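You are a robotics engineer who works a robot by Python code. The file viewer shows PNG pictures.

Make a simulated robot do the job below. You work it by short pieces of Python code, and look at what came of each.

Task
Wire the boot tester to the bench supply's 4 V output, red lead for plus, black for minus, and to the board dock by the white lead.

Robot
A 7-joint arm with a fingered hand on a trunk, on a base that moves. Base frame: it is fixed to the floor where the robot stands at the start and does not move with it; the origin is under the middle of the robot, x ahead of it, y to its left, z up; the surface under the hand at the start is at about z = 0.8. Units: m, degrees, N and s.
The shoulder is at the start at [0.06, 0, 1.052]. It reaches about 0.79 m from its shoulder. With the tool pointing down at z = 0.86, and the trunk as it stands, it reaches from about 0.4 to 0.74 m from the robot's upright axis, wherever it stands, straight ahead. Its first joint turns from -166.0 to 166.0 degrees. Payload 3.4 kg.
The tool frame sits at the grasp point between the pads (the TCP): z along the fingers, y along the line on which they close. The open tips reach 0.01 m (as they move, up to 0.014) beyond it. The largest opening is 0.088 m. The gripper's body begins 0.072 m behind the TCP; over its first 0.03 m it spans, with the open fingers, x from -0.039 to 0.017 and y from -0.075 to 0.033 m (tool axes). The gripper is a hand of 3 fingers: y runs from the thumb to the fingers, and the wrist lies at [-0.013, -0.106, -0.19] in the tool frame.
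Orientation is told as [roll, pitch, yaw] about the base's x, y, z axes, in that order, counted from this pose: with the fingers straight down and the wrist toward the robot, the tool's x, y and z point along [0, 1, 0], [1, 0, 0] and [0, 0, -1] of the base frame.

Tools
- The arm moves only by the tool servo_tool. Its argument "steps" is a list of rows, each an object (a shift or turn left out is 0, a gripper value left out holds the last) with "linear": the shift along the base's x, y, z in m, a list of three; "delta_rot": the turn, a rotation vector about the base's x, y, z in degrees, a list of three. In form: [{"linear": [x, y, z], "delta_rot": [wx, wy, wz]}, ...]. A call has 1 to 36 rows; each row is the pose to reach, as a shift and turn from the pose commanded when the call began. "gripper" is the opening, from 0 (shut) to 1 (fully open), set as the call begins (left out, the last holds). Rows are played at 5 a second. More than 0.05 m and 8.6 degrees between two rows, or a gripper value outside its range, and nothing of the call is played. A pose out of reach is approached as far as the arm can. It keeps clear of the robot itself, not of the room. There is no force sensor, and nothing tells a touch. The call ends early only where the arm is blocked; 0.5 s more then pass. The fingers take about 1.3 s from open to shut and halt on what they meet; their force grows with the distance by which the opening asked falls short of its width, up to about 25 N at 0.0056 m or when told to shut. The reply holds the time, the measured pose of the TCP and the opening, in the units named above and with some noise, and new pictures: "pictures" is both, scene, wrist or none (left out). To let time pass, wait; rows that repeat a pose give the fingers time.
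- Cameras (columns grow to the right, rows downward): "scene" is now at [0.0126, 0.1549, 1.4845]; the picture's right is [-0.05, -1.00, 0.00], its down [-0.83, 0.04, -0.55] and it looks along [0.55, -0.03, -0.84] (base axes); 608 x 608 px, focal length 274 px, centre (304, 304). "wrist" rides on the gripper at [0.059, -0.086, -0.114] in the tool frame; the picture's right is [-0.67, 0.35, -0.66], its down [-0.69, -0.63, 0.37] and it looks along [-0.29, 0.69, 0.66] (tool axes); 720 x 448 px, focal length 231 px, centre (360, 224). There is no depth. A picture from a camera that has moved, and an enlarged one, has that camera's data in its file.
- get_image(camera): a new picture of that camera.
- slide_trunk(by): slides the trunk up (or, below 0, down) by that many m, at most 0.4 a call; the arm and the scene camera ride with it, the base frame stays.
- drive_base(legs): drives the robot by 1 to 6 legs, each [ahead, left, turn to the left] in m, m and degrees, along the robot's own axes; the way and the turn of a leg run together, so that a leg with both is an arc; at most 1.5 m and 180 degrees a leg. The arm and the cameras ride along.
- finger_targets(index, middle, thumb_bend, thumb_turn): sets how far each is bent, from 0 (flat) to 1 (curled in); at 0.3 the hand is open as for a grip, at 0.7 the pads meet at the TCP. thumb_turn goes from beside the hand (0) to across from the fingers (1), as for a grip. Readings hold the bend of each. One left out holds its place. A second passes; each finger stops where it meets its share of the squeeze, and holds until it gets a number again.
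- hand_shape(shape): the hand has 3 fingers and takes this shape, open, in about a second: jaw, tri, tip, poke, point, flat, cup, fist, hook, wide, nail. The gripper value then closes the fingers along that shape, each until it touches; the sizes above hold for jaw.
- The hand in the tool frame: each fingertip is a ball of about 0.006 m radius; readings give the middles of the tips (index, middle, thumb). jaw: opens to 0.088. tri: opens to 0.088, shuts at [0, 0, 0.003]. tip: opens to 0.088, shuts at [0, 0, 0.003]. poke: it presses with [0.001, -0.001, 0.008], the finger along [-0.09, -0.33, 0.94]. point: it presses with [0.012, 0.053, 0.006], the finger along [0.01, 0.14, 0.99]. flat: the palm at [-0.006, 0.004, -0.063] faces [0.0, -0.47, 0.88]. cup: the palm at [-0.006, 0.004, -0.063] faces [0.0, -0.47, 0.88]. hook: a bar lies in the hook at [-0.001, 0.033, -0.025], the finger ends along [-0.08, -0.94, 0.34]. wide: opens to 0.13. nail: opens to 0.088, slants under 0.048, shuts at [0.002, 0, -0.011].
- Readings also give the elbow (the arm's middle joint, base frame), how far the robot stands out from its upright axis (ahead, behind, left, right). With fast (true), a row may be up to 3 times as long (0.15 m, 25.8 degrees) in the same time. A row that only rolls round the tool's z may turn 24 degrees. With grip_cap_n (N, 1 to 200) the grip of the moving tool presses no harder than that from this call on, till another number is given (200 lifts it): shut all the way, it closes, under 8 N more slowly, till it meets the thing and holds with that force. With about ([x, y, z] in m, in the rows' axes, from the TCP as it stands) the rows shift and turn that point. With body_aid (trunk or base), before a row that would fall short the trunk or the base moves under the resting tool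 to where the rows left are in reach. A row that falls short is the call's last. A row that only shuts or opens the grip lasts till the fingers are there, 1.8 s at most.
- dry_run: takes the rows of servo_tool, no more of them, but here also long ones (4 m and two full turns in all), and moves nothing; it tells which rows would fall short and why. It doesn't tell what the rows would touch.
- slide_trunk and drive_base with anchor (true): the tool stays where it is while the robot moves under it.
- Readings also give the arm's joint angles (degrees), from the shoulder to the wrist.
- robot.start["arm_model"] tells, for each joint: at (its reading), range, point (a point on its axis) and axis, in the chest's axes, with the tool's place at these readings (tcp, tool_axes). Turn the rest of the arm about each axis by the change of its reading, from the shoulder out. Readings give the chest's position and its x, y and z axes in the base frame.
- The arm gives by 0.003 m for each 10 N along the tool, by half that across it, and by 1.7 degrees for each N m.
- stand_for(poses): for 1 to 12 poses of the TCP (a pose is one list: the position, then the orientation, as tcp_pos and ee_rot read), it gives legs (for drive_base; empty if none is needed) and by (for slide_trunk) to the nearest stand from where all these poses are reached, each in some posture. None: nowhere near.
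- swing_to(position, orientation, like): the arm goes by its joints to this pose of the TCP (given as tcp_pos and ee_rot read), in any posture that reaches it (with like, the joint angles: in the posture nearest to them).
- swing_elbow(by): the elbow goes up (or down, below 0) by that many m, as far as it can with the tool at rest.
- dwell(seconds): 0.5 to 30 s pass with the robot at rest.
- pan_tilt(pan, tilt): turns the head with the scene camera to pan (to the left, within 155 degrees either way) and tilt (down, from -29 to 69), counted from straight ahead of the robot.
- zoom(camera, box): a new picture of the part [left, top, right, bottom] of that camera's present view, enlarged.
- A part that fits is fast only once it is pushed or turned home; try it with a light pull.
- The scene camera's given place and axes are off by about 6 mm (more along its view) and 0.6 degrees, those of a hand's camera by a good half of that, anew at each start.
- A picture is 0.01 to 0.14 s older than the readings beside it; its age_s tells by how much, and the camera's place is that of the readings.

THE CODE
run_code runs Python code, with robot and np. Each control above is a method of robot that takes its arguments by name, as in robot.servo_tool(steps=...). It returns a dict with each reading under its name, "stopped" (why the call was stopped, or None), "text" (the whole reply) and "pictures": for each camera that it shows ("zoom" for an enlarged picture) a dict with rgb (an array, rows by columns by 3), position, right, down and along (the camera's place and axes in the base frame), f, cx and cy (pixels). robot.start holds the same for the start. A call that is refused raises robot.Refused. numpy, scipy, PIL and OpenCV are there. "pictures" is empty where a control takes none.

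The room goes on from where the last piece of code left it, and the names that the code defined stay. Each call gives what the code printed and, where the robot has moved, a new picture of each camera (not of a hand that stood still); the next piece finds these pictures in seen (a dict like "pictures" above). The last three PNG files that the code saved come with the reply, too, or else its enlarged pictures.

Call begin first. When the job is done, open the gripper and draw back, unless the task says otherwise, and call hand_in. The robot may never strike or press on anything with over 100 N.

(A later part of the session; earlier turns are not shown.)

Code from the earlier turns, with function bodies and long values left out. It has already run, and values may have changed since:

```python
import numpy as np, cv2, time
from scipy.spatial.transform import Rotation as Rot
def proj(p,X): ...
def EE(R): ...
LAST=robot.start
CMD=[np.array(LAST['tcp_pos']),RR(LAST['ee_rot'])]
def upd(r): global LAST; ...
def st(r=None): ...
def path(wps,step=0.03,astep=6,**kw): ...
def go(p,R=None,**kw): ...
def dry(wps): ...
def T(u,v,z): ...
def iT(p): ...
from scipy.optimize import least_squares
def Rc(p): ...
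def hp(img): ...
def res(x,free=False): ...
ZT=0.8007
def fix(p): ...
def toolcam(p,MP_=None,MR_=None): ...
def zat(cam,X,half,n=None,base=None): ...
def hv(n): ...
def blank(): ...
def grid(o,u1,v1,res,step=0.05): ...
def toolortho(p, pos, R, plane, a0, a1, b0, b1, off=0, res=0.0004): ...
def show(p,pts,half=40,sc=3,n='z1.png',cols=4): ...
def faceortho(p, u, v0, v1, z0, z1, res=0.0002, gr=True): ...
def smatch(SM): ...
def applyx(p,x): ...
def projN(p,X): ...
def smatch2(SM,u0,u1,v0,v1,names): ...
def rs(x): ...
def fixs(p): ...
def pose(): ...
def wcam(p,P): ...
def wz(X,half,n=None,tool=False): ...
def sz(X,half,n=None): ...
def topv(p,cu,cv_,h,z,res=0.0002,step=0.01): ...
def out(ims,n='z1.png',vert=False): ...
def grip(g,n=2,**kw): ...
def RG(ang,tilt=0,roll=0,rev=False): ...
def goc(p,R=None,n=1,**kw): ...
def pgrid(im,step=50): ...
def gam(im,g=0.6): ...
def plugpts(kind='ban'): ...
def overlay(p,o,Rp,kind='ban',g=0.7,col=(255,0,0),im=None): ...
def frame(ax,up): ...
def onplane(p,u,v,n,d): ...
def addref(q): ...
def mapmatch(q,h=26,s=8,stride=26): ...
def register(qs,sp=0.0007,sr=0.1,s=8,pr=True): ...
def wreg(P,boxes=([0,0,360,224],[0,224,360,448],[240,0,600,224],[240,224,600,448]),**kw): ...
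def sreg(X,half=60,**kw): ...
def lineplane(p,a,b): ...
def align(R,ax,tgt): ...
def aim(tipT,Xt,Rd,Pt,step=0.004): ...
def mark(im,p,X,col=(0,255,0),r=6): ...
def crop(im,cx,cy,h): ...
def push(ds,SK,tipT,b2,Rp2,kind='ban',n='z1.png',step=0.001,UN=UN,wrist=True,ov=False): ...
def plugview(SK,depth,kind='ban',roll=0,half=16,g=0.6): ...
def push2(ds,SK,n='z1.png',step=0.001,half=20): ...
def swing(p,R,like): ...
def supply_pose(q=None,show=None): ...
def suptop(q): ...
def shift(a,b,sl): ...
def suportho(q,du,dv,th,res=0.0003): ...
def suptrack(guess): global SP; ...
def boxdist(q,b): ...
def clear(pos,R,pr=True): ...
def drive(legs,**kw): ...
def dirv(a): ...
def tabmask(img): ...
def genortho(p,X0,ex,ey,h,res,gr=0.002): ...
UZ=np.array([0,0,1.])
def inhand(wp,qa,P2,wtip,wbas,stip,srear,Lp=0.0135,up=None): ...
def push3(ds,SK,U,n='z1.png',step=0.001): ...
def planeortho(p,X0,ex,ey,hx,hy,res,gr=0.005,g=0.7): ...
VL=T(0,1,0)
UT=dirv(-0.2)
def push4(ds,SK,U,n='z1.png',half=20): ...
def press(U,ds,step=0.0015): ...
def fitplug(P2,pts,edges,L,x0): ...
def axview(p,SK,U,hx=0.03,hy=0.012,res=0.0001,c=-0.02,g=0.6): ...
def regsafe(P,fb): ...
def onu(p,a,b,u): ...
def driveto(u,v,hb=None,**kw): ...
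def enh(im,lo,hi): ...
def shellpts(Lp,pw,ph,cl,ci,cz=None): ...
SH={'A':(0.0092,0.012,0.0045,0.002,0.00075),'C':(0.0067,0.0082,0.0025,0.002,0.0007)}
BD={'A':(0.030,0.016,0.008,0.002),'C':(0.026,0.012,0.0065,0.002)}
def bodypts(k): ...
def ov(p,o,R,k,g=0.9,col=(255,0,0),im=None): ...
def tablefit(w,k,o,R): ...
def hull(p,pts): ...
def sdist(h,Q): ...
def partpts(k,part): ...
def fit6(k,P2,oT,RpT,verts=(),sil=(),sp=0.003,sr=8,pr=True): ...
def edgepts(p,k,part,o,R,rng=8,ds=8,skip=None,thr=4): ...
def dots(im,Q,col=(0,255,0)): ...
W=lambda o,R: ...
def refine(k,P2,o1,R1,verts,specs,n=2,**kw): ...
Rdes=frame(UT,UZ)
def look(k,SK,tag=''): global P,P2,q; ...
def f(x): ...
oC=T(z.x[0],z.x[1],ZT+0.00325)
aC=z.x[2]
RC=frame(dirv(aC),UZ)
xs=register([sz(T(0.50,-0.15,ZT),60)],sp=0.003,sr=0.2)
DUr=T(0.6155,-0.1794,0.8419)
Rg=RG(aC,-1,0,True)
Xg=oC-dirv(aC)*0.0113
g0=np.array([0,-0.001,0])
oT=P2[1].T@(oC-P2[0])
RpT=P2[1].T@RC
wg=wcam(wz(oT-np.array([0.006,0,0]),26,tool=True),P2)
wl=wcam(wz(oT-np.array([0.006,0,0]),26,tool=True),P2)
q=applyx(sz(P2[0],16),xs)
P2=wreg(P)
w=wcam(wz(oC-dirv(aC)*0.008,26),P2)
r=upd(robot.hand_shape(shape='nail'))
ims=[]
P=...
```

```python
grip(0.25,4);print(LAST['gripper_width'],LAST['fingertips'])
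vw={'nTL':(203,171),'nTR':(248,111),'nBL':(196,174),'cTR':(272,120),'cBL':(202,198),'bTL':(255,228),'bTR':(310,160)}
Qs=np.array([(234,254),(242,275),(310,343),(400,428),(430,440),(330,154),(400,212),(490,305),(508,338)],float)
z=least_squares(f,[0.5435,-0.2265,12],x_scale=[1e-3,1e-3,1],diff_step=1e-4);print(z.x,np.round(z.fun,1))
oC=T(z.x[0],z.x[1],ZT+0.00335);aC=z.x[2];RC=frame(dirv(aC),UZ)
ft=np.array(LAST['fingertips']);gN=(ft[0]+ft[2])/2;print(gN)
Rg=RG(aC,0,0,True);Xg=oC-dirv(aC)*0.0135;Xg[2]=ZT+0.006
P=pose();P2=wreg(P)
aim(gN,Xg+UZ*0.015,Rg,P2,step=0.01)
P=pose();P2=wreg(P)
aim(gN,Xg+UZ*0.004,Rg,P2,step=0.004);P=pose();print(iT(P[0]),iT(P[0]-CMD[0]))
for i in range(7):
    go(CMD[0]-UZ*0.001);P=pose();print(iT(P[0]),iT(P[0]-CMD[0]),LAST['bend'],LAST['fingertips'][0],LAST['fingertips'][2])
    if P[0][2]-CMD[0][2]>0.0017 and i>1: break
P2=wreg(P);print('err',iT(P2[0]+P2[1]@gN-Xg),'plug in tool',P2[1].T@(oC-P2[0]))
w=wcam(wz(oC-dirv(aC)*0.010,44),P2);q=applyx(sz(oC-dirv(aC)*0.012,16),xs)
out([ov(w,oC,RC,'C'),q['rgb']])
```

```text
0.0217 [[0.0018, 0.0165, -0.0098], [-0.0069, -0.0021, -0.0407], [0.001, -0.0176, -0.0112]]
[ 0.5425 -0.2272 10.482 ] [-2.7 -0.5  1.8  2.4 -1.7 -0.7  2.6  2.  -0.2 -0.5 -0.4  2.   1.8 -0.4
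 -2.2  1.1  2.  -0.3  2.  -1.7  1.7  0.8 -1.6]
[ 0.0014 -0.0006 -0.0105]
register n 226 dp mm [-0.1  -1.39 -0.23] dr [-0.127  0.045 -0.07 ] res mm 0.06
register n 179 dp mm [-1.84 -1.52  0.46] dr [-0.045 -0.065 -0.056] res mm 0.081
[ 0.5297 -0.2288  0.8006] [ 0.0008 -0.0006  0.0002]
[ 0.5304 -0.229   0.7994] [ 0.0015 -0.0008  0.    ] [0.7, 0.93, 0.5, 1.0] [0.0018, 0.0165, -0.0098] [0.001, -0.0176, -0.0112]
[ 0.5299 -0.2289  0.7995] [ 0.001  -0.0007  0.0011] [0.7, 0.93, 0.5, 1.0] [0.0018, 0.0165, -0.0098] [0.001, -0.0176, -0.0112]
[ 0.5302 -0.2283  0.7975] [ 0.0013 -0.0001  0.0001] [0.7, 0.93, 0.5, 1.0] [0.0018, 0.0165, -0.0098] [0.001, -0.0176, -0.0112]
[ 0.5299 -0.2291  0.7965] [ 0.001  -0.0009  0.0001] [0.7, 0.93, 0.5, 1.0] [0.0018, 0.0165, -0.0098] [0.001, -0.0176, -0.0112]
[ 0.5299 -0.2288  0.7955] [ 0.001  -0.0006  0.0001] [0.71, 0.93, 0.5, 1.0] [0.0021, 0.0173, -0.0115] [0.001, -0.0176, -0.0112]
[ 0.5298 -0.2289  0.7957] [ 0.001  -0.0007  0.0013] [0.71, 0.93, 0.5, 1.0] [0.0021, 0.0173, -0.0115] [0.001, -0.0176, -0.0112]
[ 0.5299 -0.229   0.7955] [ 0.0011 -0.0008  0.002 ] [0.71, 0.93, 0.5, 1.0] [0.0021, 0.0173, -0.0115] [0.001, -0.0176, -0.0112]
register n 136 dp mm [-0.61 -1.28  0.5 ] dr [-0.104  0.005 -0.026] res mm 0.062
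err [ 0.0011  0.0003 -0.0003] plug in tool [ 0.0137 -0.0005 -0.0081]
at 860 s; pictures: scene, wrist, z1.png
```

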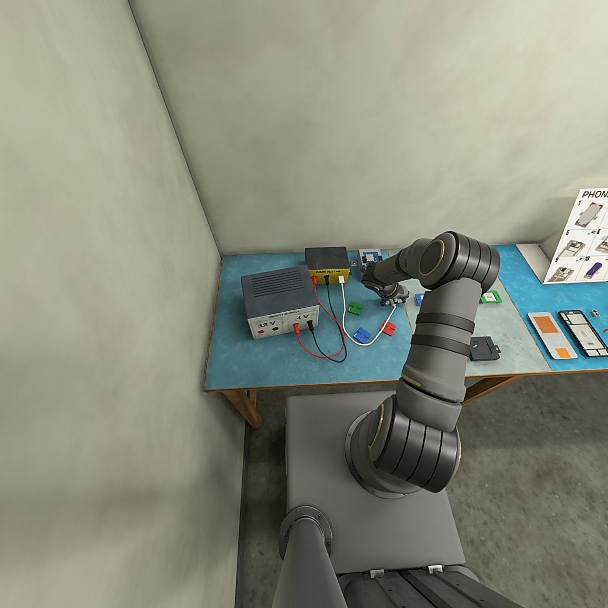

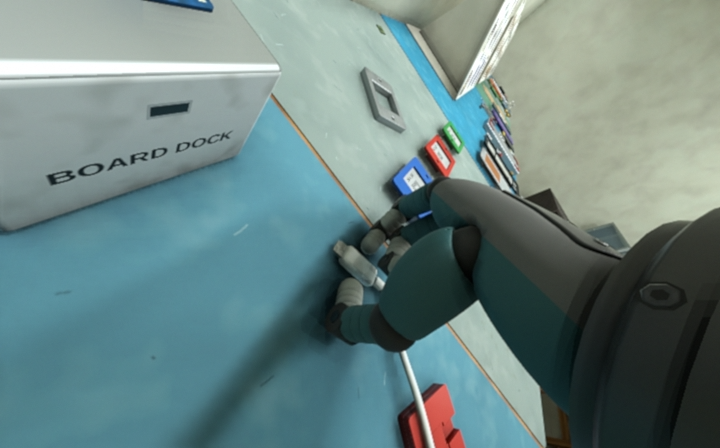

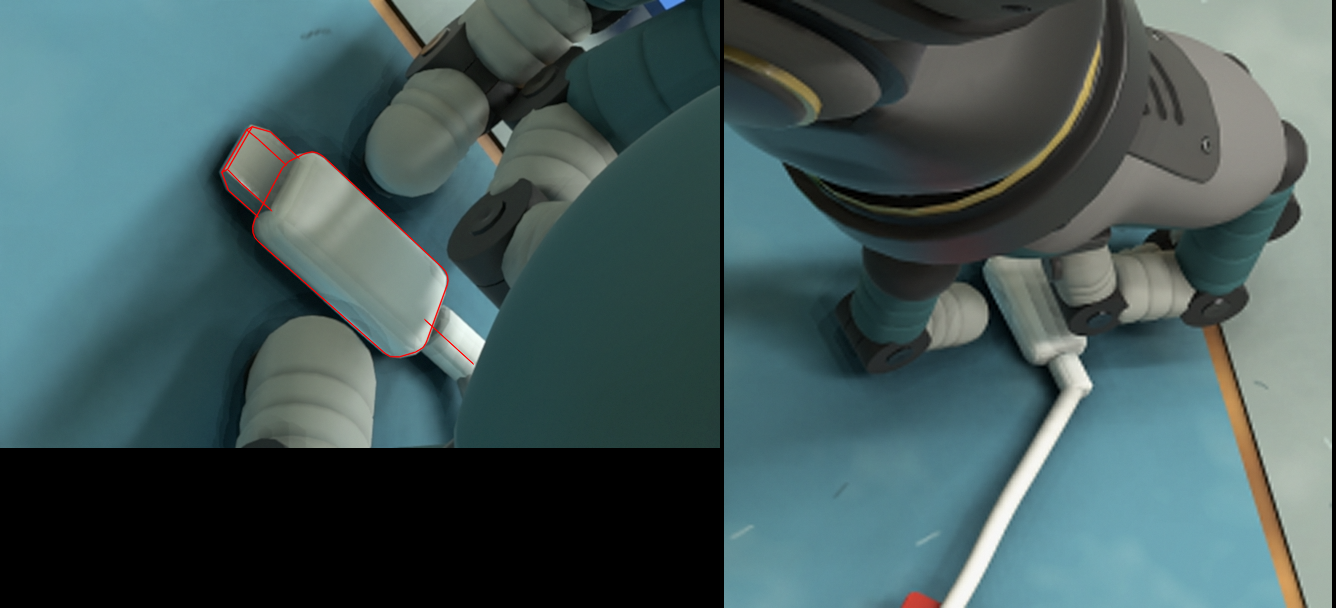

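```python
go(CMD[0]+UZ*0.0006)
grip(0,6,grip_cap_n=5);P=pose();P2=wreg(P);print(iT(P[0]),iT(P[0]-CMD[0]),LAST['gripper_width'],LAST['bend'],LAST['fingertips'])
oT=P2[1].T@(oC-P2[0]);RpT=P2[1].T@RC;print(oT)
wg=wcam(wz(oT-np.array([0.010,0,0]),34,tool=True),P2)
go(CMD[0]+UZ*0.016,step=0.008);P=pose();P2=wreg(P);print(iT(P[0]),LAST['gripper_width'],LAST['bend'],LAST['fingertips'])
wl=wcam(wz(oT-np.array([0.010,0,0]),34,tool=True),P2)
q=applyx(sz(P2[0]+UZ*0.01,16),xs)
out([ov(wg,oC,RC,'C'),ov(wl,*W(oT,RpT),'C')]);out([ov(q,*W(oT,RpT),'C')],'z2.png')
```

```text
register n 127 dp mm [-0.27 -0.5   0.44] dr [-0.038  0.064 -0.032] res mm 0.077
[ 0.5292 -0.2294  0.7946] [ 0.0003 -0.0012  0.0006] 0.0106 [0.74, 0.99, 0.5, 1.0] [[0.0025, 0.0094, -0.0119], [-0.0068, -0.0024, -0.0475], [0.0015, -0.013, -0.0116]]
[ 0.0141 -0.0003 -0.0088]
register n 174 dp mm [-1.1  -1.01  0.18] dr [-0.064  0.069 -0.078] res mm 0.074
[ 0.5303 -0.2296  0.8106] 0.0101 [0.74, 1.0, 0.5, 1.0] [[0.0034, 0.0089, -0.0111], [-0.0063, -0.0021, -0.0485], [0.0025, -0.0127, -0.0124]]
at 864 s; pictures: scene, wrist, z1.png, z2.png
```

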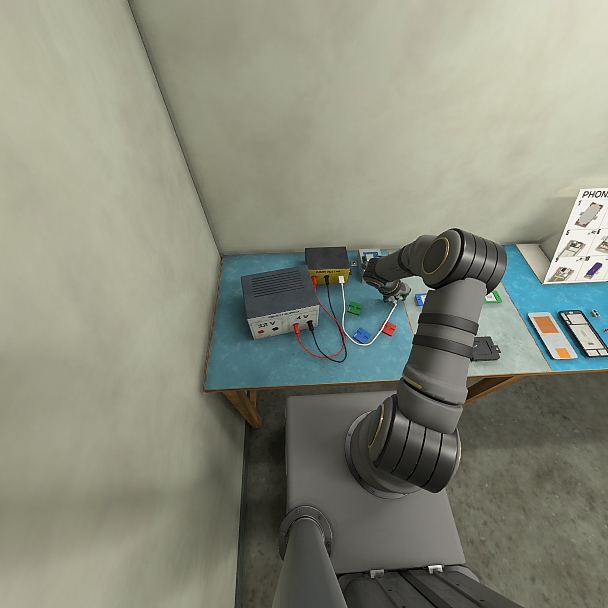

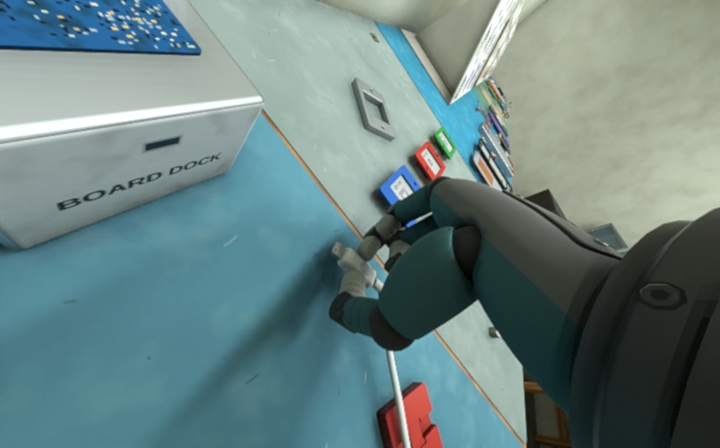

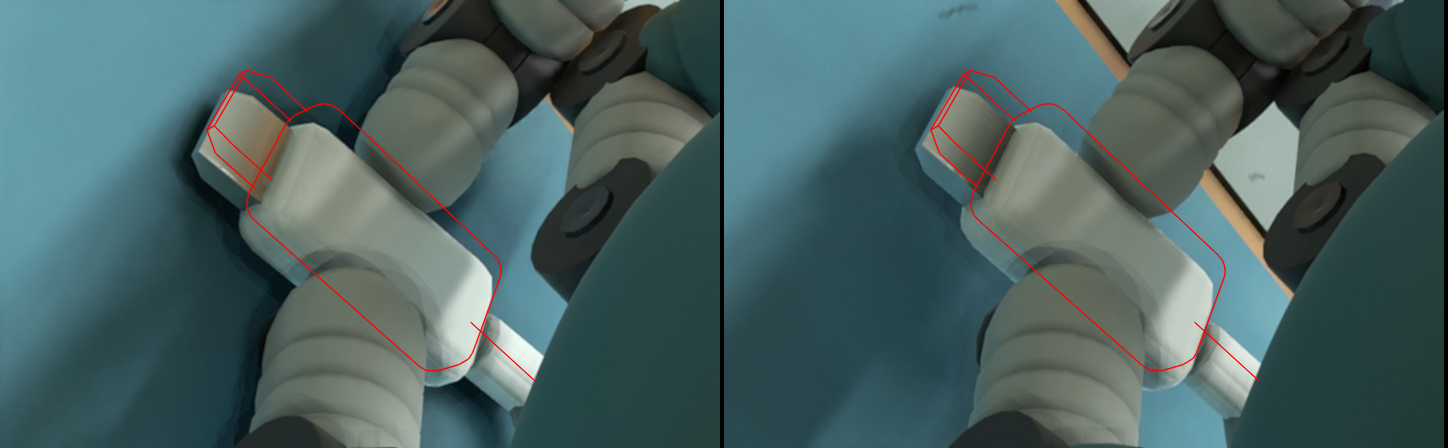

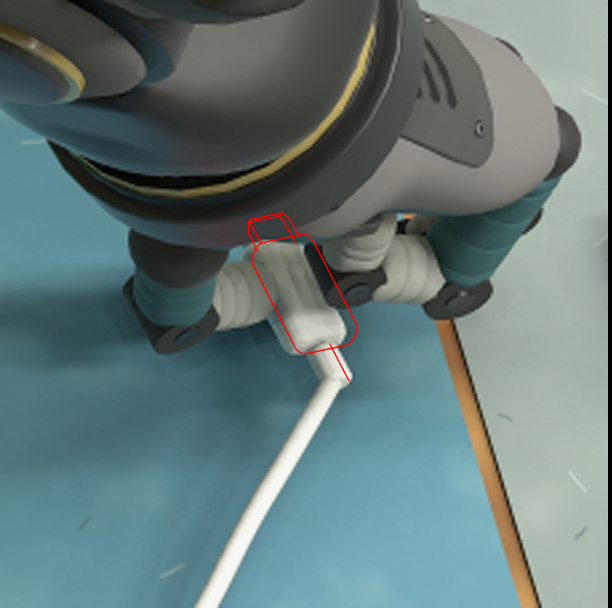

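```python
grip(0,3,grip_cap_n=12);print(LAST['gripper_width'],LAST['fingertips'])
wps=[(T(0.51,-0.215,0.86),RG(10,5,0,True)),(T(0.455,-0.175,0.94),RG(8,18,0,True)),(T(0.44,-0.145,1.03),RG(6,30,0,True))]
print(dry(wps));path(wps,step=0.01,astep=2);st()
P=pose();wl=wcam(wz(oT-np.array([0.010,0,0]),34,tool=True),P)
out([ov(wl,P[0]+P[1]@oT,P[1]@RpT,'C'),sz(T(0.47,-0.12,ZT+0.04),48)['rgb']])
```

```text
0.0074 [[0.0036, 0.0085, -0.0097], [-0.0074, -0.0019, -0.0492], [0.0029, -0.0121, -0.0129]]
every row is in reach
fingertips at the last pose, as now bent (base frame): [[0.466, 0.016, 1.04], [0.436, 0.013, 1.069], [0.456, 0.034, 1.041]]
t 871.5 tcp [0.4632, 0.0249, 1.0317] rot [29.9, -0.1, -62.7] w 0.0074 q [27.4, -14.1, 30.0, 144.8, -61.5, 33.2, 146.9] elb [0.0798, -0.0084, 1.3752]
at 872 s; pictures: scene, wrist, z1.png
```

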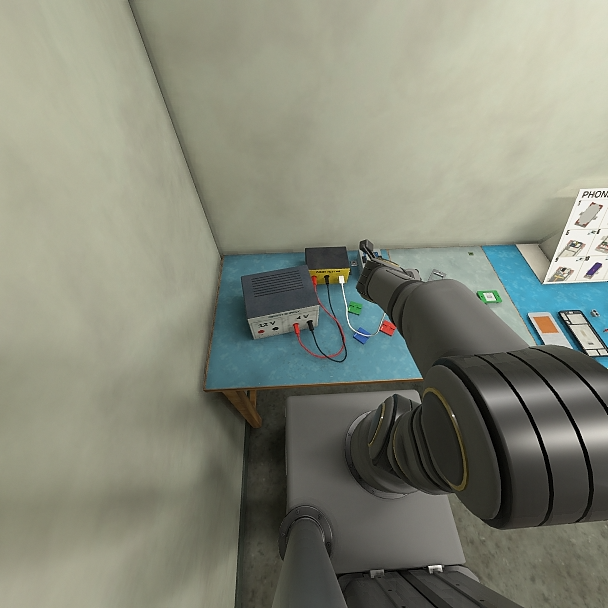

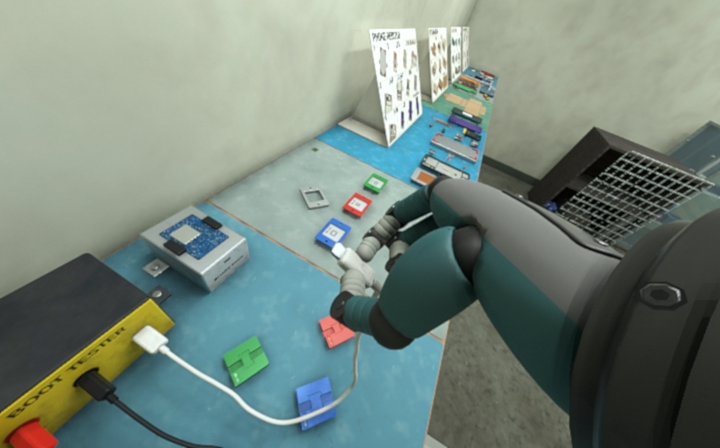

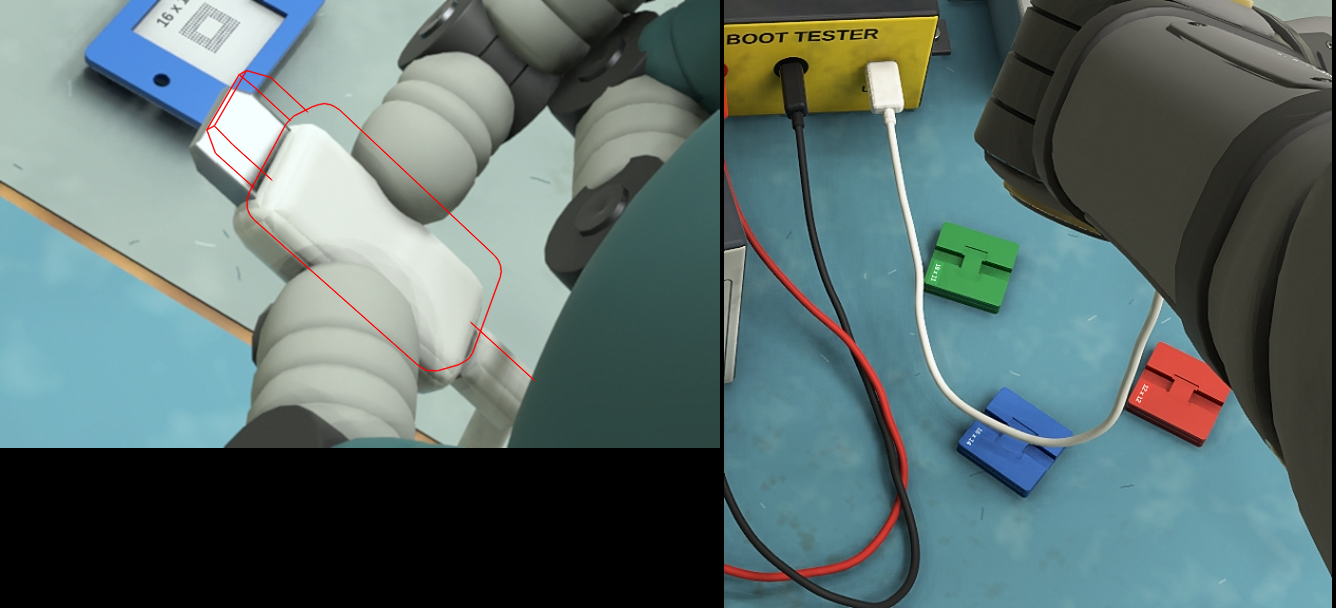

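```python
wps=[(T(0.52,-0.17,1.01),RG(3,22,0,True)),(T(0.57,-0.18,0.94),RG(0,12,0,True)),(T(0.58,-0.18,0.875),RG(0,4,0,True)),(T(0.578,-0.18,0.835),RG(0,0,0,True))]
print(dry(wps),clear(*wps[-1],False));path(wps,step=0.01,astep=2);st()
grip(0,3,grip_cap_n=18)
P=pose();P2=wreg(P);print(LAST['fingertips'],LAST['gripper_width'])
wl=wcam(wz(oT-np.array([0.008,0,0]),32,tool=True),P2)
xs=register([sz(T(0.50,-0.15,ZT),60)],sp=0.003,sr=0.2)
q=applyx(sz(P2[0]+P2[1]@oT-UT*0.008,16),xs)
out([pgrid(gam(wl['rgb'],0.9)),pgrid(gam(q['rgb'],0.9))])
```

```text
every row is in reach
fingertips at the last pose, as now bent (base frame): [[0.611, 0.036, 0.846], [0.598, 0.042, 0.884], [0.602, 0.055, 0.847]] {'dock': (0.024, 'pip1'), 'reach': 0.478}
t 879.0 tcp [0.6051, 0.0403, 0.8358] rot [0.0, -0.1, -68.9] w 0.0079 q [16.8, 58.4, 22.6, 81.7, -67.8, 63.5, 130.1] elb [0.351, 0.0053, 1.2236]
register n 175 dp mm [-0.24 -1.06  0.39] dr [ 0.031  0.037 -0.037] res mm 0.062
[[0.0024, 0.008, -0.0113], [-0.0074, -0.0019, -0.0492], [0.0045, -0.0107, -0.0118]] 0.0073
register n 70 dp mm [ 0.23  0.8  -0.77] dr [ 0.03   0.023 -0.002] res mm 0.047
at 880 s; pictures: scene, wrist, z1.png
```

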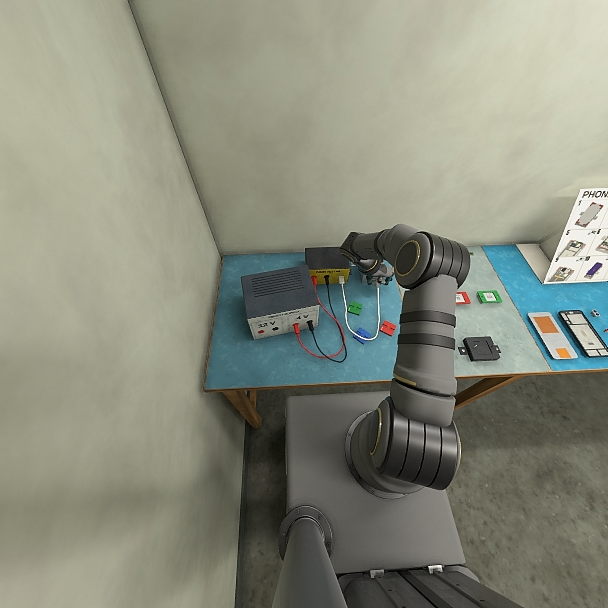

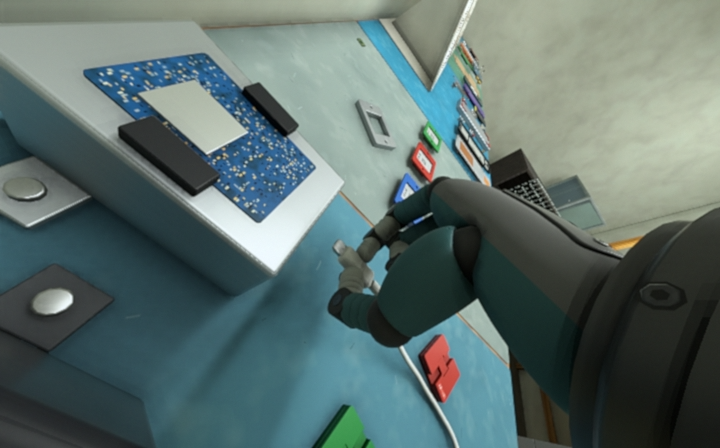

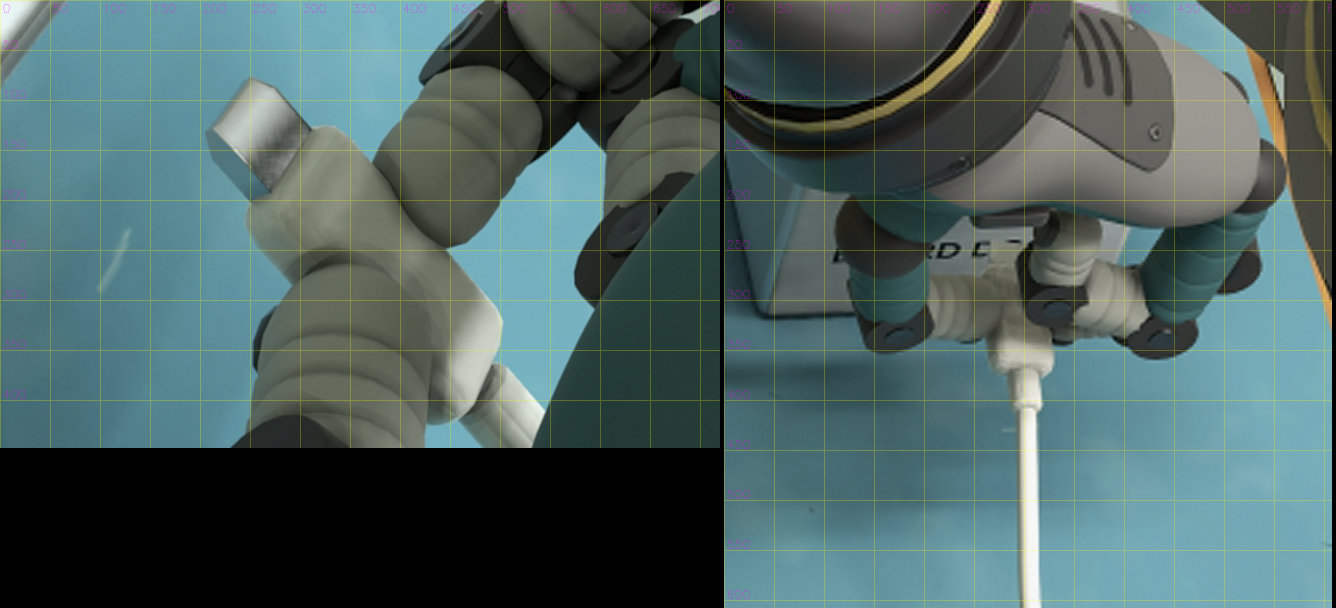

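```python
vw={'nTL':(213,130),'nTR':(251,78),'nBL':(205,133),'cTR':(276,87),'cBL':(210,157),'bTL':(272,190),'bTR':(312,128)}
ex=[(wl,'body',[(247,212),(250,235),(275,262),(325,126),(350,142),(490,302),(502,322),(500,352),(470,405),(445,424)],3),(wl,'relief',[(510,372),(540,408),(470,418),(495,444)],3),
    (q,'body',[(266,352),(271,372),(328,350),(322,370),(265,258)],2),(q,'relief',[(285,385),(287,402),(316,385),(317,402)],1.5)]
o3,R3=fit6('C',P2,oT,RpT,verts=[(wl,vw,2)],sil=ex,sp=0.004,sr=20)
specs=[(wl,'body',lambda c:not((c[0]<280 and c[1]>205) or (320<c[0]<360 and c[1]<160) or (c[0]>478 and c[1]<355) or (440<c[0]<470 and c[1]>405)),6,3),
       (wl,'relief',lambda c:not(385<c[1]<440 and c[0]<535 and (c[0]>515 or c[1]>420)),6,3),
       (q,'body',lambda c:not(c[1]>348 and not 282<c[0]<318),4,1.5),
       (q,'relief',lambda c:not(382<c[1]<402),4,1.5)]
o2,R2,sil=refine('C',P2,o3,R3,[(wl,vw,2)],specs)
a=ov(wl,*W(o2,R2),'C',g=0.8);b=ov(q,*W(o2,R2),'C')
for p,part,Q,sg in sil: dots(a if p is wl else b,Q)
b=cv2.resize(b[190:440,200:420],None,fx=2.4,fy=2.4,interpolation=cv2.INTER_CUBIC)
out([a,b]);Ow,Rw=W(o2,R2);print(iT(Ow+Rw[:,0]*0.0067-DUr),iT(Rw[:,0]),iT(Rw[:,1]))
```

```text
oT [15.46 -1.8  -9.74] d rot (roll,pitch,yaw) [ 5.9 -1.9 -5.9] sd [0.19 0.36 0.45] [1.5 1.1 0.8] rms 1.08
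oT [14.99 -1.16 -8.88] d rot (roll,pitch,yaw) [ 2.5  0.6 -1.2] sd [0.11 0.22 0.29] [1.  0.6 0.6] rms 0.6
oT [15.02 -1.18 -8.91] d rot (roll,pitch,yaw) [ 0.1  0.1 -0.1] sd [0.1  0.21 0.27] [1.  0.6 0.6] rms 0.6
[-0.0167 -0.0031  0.0031] [ 0.9931 -0.1173  0.0081] [0.1148 0.9827 0.145 ]
at 880 s; pictures: z1.png
```

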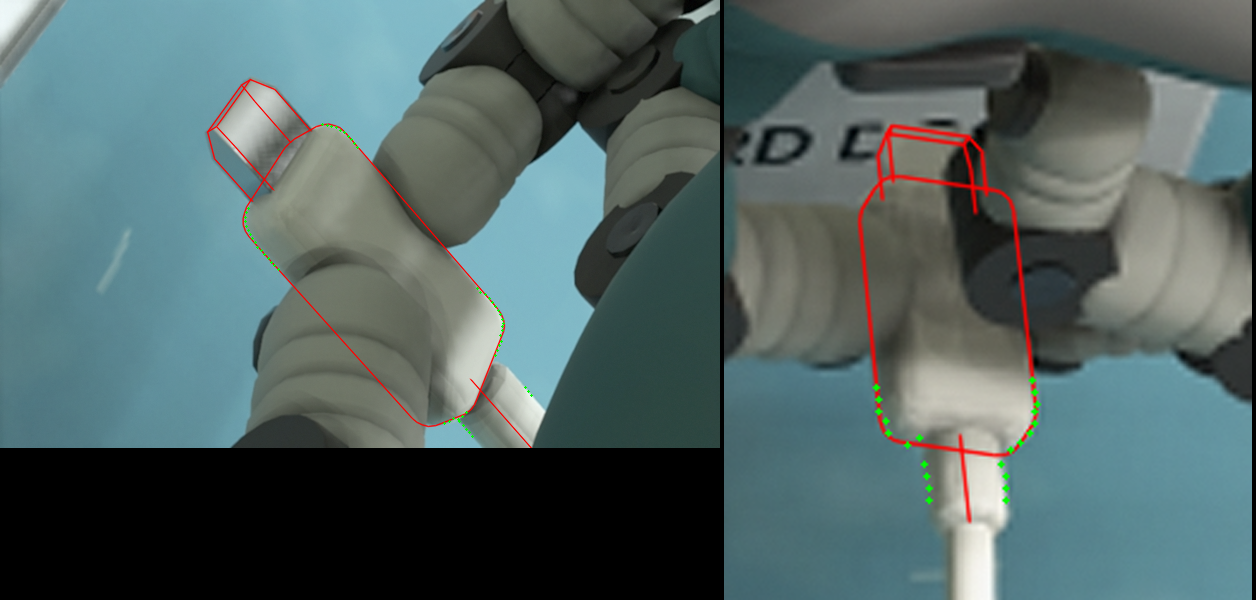

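```python
oT,RpT=o2,R2
noseT=oT+RpT[:,0]*SH['C'][0];Rd=Rdes@RpT.T;print(EE(Rd),clear(DUr-Rd@oT,Rd,False))
aim(noseT,DUr-UT*0.016,Rd,P2,step=0.003)
P=pose();P2=wreg(P)
aim(noseT,DUr-UT*0.009,Rd,P2,step=0.003)
P=pose();P2=wreg(P);print(LAST['fingertips'],LAST['gripper_width'])
Ow,Rw=W(oT,RpT);print(iT(Ow+Rw[:,0]*0.0067-DUr),iT(Rw[:,0]),iT(Rw[:,1]))
wl=wcam(wz(oT-np.array([0.008,0,0]),32,tool=True),P2)
xs=register([sz(T(0.50,-0.15,ZT),60)],sp=0.003,sr=0.2)
q=applyx(sz(P2[0]+P2[1]@oT-UT*0.008,16),xs)
out([pgrid(ov(wl,Ow,Rw,'C')),pgrid(mark(ov(q,Ow,Rw,'C'),q,DUr))])
```

```text
[ -1.4924  -8.3776 -62.269 ] {'tester': (0.032, 'cam'), 'dock': (-0.002, 'pip1'), 'reach': 0.493}
register n 54 dp mm [-1.02 -2.1   0.12] dr [-0.065  0.089 -0.041] res mm 0.082
register n 37 dp mm [-0.2  -1.42  0.74] dr [-0.03   0.091 -0.041] res mm 0.078
[[0.0024, 0.008, -0.0113], [-0.0074, -0.0019, -0.0492], [0.0045, -0.0107, -0.0118]] 0.0065
[-0.0094  0.      0.0006] [ 1.     -0.0014 -0.0019] [0.0015 1.     0.0016]
register n 49 dp mm [ 0.43  1.18 -0.23] dr [ 0.004  0.045 -0.002] res mm 0.045
at 884 s; pictures: scene, wrist, z1.png
```

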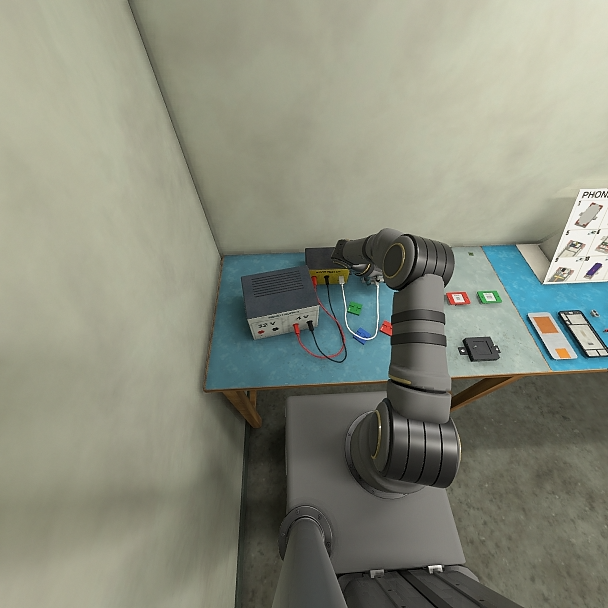

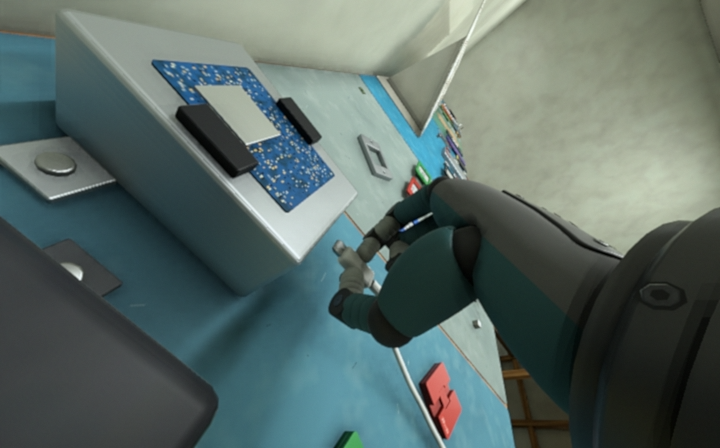

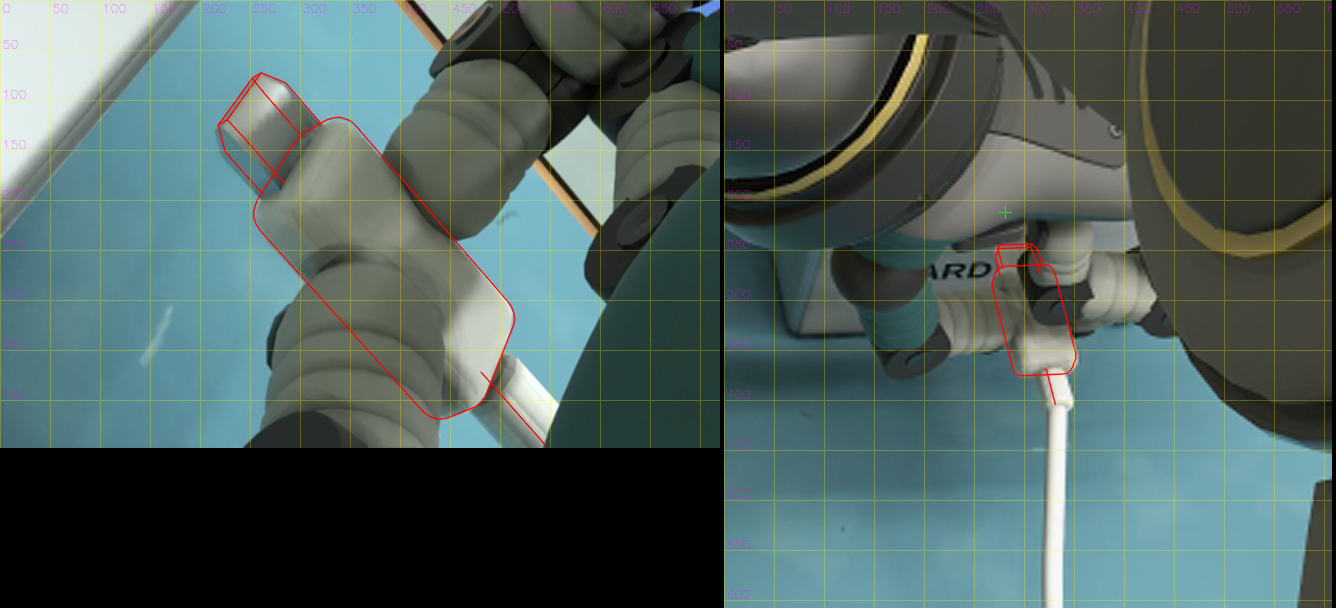

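```python
vw={'nTL':(223,123),'nTR':(261,72),'nBL':(215,126),'cTR':(286,81),'cBL':(220,150),'bTL':(282,184),'bTR':(322,122)}
specs=[(wl,'body',lambda c:not((c[0]<290 and c[1]>198) or (330<c[0]<370 and c[1]<150) or (c[0]>488 and c[1]<350) or (450<c[0]<480 and c[1]>398)),6,3),
       (wl,'shell',lambda c:not(c[0]<312 and c[1]<180 and (c[0]<250 or c[1]<110)),5,3),
       (wl,'relief',lambda c:not(378<c[1]<440 and c[0]<550 and (c[0]>525 or c[1]>413)),6,3),
       (q,'body',lambda c:not(c[1]>345 and not 310<c[0]<342),4,1.5),
       (q,'relief',lambda c:not(380<c[1]<400),5,1.5)]
o2,R2,sil=refine('C',P2,oT,RpT,[],specs)
a=ov(wl,*W(o2,R2),'C',g=0.8);b=ov(q,*W(o2,R2),'C')
for p,part,Q,sg in sil: dots(a if p is wl else b,Q)
b=cv2.resize(b[190:440,200:420],None,fx=2.4,fy=2.4,interpolation=cv2.INTER_CUBIC)
out([a,b]);Ow,Rw=W(o2,R2);print(iT(Ow+Rw[:,0]*0.0067-DUr),iT(Rw[:,0]),iT(Rw[:,1]))
```

```text
oT [14.89 -1.39 -8.86] d rot (roll,pitch,yaw) [ 0.4 -0.5  1.5] sd [0.1  0.22 0.27] [1.  0.5 0.6] rms 0.43
oT [14.9  -1.43 -8.79] d rot (roll,pitch,yaw) [-1.4  0.1  0.1] sd [0.09 0.21 0.25] [1.  0.5 0.6] rms 0.48
[-0.0095  0.0004  0.0005] [0.9996 0.0276 0.0061] [-0.0275  0.9995 -0.0163]
at 884 s; pictures: z1.png
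```

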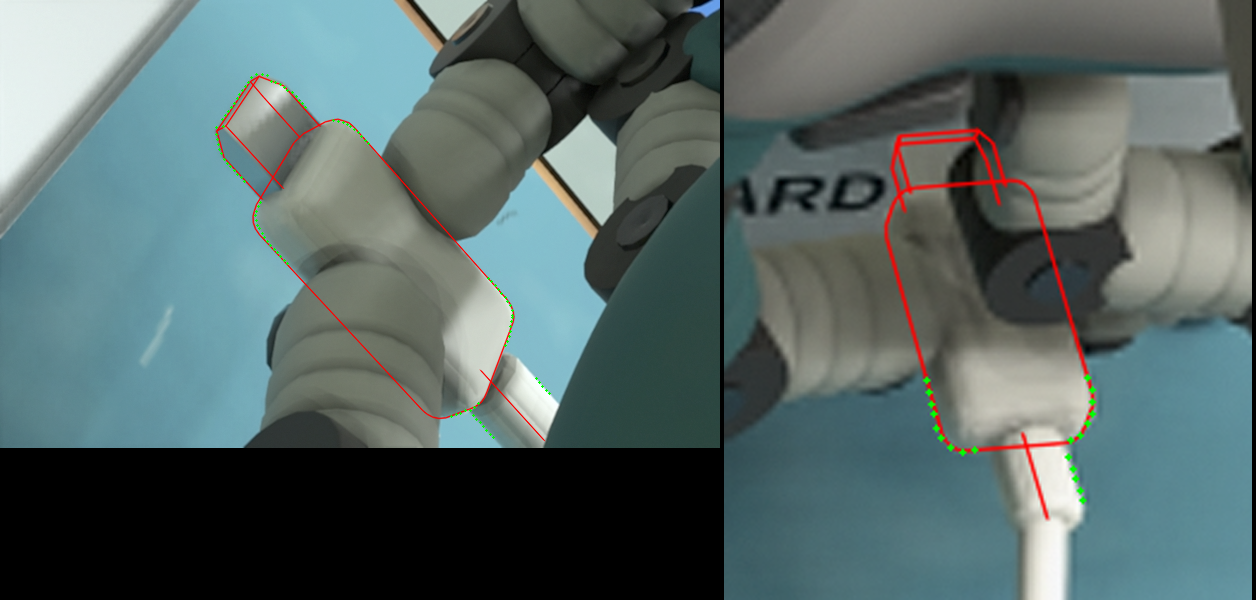

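```python
oT=(oT+2*o2)/3;RpT=Rot.from_matrix(np.array([RpT,R2,R2])).mean().as_matrix()
noseT=oT+RpT[:,0]*SH['C'][0];Rd=Rdes@RpT.T
aim(noseT,DUr-UT*0.0025,Rd,P2,step=0.002)
def lookC():
    global P2,q,wl
    P2=wreg(P,pr=False);Ow,Rw=W(oT,RpT);print('   nose',iT(Ow+Rw[:,0]*SH['C'][0]-DUr),LAST['fingertips'][0],LAST['fingertips'][2])
    q=applyx(sz(DUr-UT*0.018,16),xs);wl=wcam(wz(oT-np.array([0.008,0,0]),32,tool=True),P2)
    return np.vstack([planeortho(q,DUr+UZ*0.002-UT*0.020,-VL,UT,0.016,0.022,0.0001,gr=0.005,g=0.9),ov(wl,Ow,Rw,'C')[50:430,200:520]])
P=pose();ims=[lookC()]
e=iT(P2[0]+P2[1]@noseT-DUr)
if np.hypot(e[1],e[2])>0.0005:
    go(CMD[0]-T(0,e[1],e[2])*0.8,step=0.001);P=pose();ims=[lookC()]
for d in [0.0015,0.0015,0.0015]:
    P=press(UT,[d],step=0.00075);ims.append(lookC())
out(ims)
```

```text
nose [-0.0027  0.0006  0.0002] [0.0024, 0.008, -0.0113] [0.0045, -0.0107, -0.0118]
   nose [-0.0026 -0.0004 -0.0006] [0.0024, 0.008, -0.0113] [0.0045, -0.0107, -0.0118]
adv 0.0015 err along 0.0003 [ 0.0003 -0.0003  0.0002] 0.0064 [0.74, 1.0, 0.5, 1.0]
   nose [-0.0016  0.0003 -0.0006] [0.0033, 0.0076, -0.0099] [0.0017, -0.0111, -0.0127]
adv 0.0015 err along 0.0009 [ 0.0009 -0.0011 -0.0003] 0.0064 [0.74, 1.0, 0.5, 1.0]
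   nose [ 0.0003 -0.0004 -0.0005] [0.0033, 0.0076, -0.0099] [0.0027, -0.0109, -0.0111]
adv 0.0015 err along 0.0001 [ 0.0001 -0.0009 -0.0002] 0.0064 [0.74, 1.0, 0.5, 1.0]
   nose [ 0.0012 -0.0001 -0.0008] [0.0033, 0.0076, -0.0099] [0.0027, -0.0109, -0.0111]
at 890 s; pictures: scene, wrist, z1.png
```

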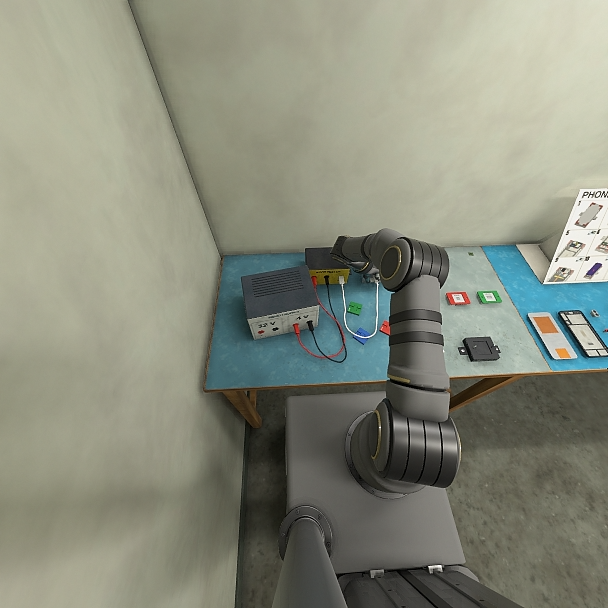

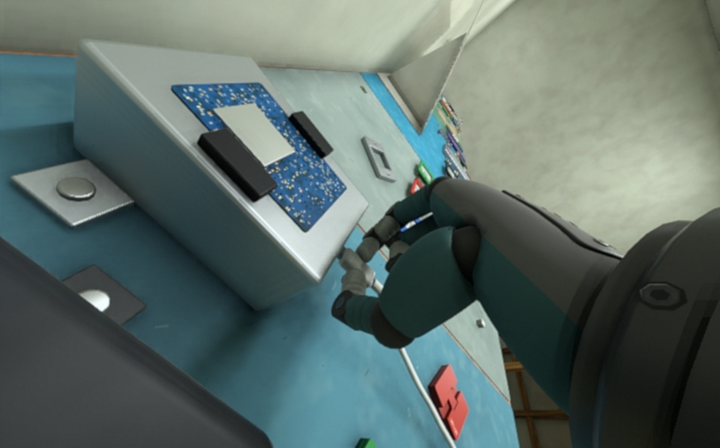

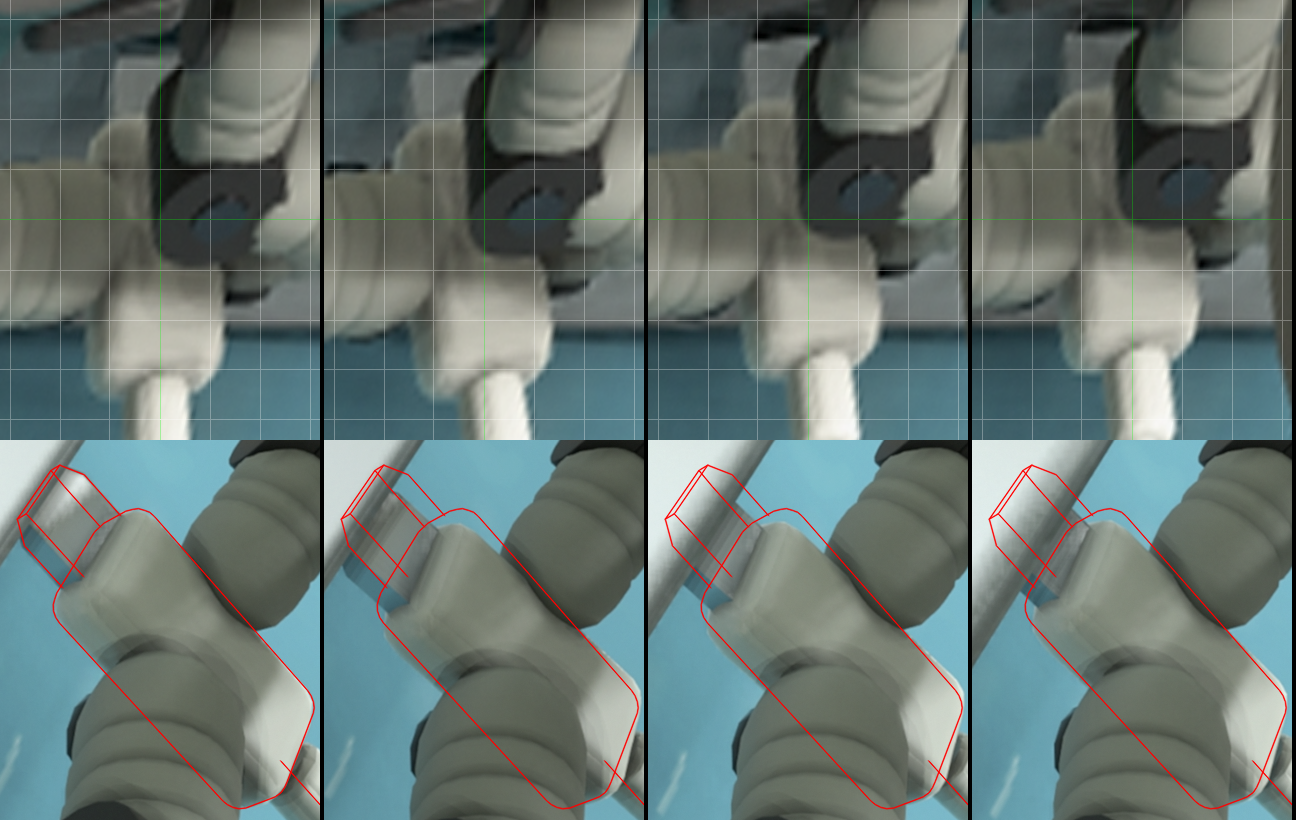

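```python
go(CMD[0]-UT*0.008,step=0.002)
P=pose();P2=wreg(P);print(LAST['fingertips'],LAST['gripper_width'])
Ow,Rw=W(oT,RpT)
wl=wcam(wz(oT-np.array([0.008,0,0]),32,tool=True),P2)
q=applyx(sz(P2[0]+P2[1]@oT-UT*0.008,16),xs)
def autoC(o,R,rng=(14,8,5),show=True):
    """outline fit; the parts of the outline that the fingers hide are left out by their place on the plug"""
    for rg in rng:
        Ow,Rw=W(o,R);sil=[]
        def ax(p,c):
            a=proj(p,Ow);b=proj(p,Ow-Rw[:,0]*0.025);d=b-a;n=np.array([-d[1],d[0]])
            return 25*((c-a)@d)/(d@d),25*((c-a)@n)/(d@d)
        def skb(c):
            s,t=ax(wl,c);return not((0.8<s<5 and abs(t)>5) or (s>20 and t<-3.8) )
        def sks(c):
            s,t=ax(wl,c);return not(s<-1.8) or dockhide(c)
        def skr(c):
            s,t=ax(wl,c);return not(27<s<31 and abs(t)>1.5) 
        def skq(c):
            s,t=ax(q,c);return not(s>21 and abs(t)>4.8)
        def skqr(c):
            s,t=ax(q,c);return not(28<s<33 and abs(t)>2)
        for p,part,skip,r_,sg in [(wl,'body',skb,rg,3),(wl,'shell',sks,rg,3),(wl,'relief',skr,rg,3),(q,'body',skq,max(4,rg//2),1.5),(q,'relief',skqr,max(4,rg//2),1.5)]:
            Q=edgepts(p,'C',part,Ow,Rw,rng=r_,ds=5,skip=skip)
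            if len(Q): sil.append((p,part,Q,sg))
        o,R=fit6('C',P2,o,R,sil=sil,sp=0.002,sr=5,pr=show)
    a=ov(wl,*W(o,R),'C',g=0.8);b=ov(q,*W(o,R),'C')
    for p,part,Q,sg in sil: dots(a if p is wl else b,Q)
    b=cv2.resize(b[190:440,200:420],None,fx=2.4,fy=2.4,interpolation=cv2.INTER_CUBIC)
    Ow,Rw=W(o,R);print('nose',iT(Ow+Rw[:,0]*0.0067-DUr),iT(Rw[:,0]),iT(Rw[:,1]))
    return o,R,[a,b]
def dockhide(c):
    a,b=proj(wl,T(0.6150,-0.16,0.8545)),proj(wl,T(0.6150,-0.20,0.8545));d=b-a;n=np.array([-d[1],d[0]]);n/=np.linalg.norm(n)
    n*=np.sign((proj(wl,T(0.60,-0.18,0.8545))-a)@n);return (c-a)@n<16
R0_=RpT@Rot.from_euler('z',5,degrees=True).as_matrix();o0_=oT+RpT[:,1]*0.0011-RpT[:,0]*0.0005
o2,R2,ims=autoC(o0_,R0_);out(ims)
```

```text
register n 16 dp mm [ 0.42 -1.35  1.75] dr [-0.193  0.013  0.031] res mm 0.136
[[0.0033, 0.0076, -0.0099], [-0.0074, -0.0019, -0.0492], [0.0027, -0.0109, -0.0111]] 0.0064
oT [14.52 -2.37 -8.79] d rot (roll,pitch,yaw) [ 0.8 -0.2 -0. ] sd [0.11 0.24 0.29] [1.1 0.6 0.7] rms 0.97
oT [14.47 -2.16 -8.48] d rot (roll,pitch,yaw) [-1.   0.5 -0.5] sd [0.11 0.25 0.3 ] [1.1 0.6 0.7] rms 0.55
oT [14.49 -2.11 -8.41] d rot (roll,pitch,yaw) [ 0.3  0.1 -0.2] sd [0.11 0.26 0.32] [1.1 0.7 0.7] rms 0.55
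nose [-0.0062  0.0013 -0.0008] [ 0.9975  0.0698 -0.007 ] [-0.0698  0.9976 -0.0001]
at 891 s; pictures: scene, wrist, z1.png
```

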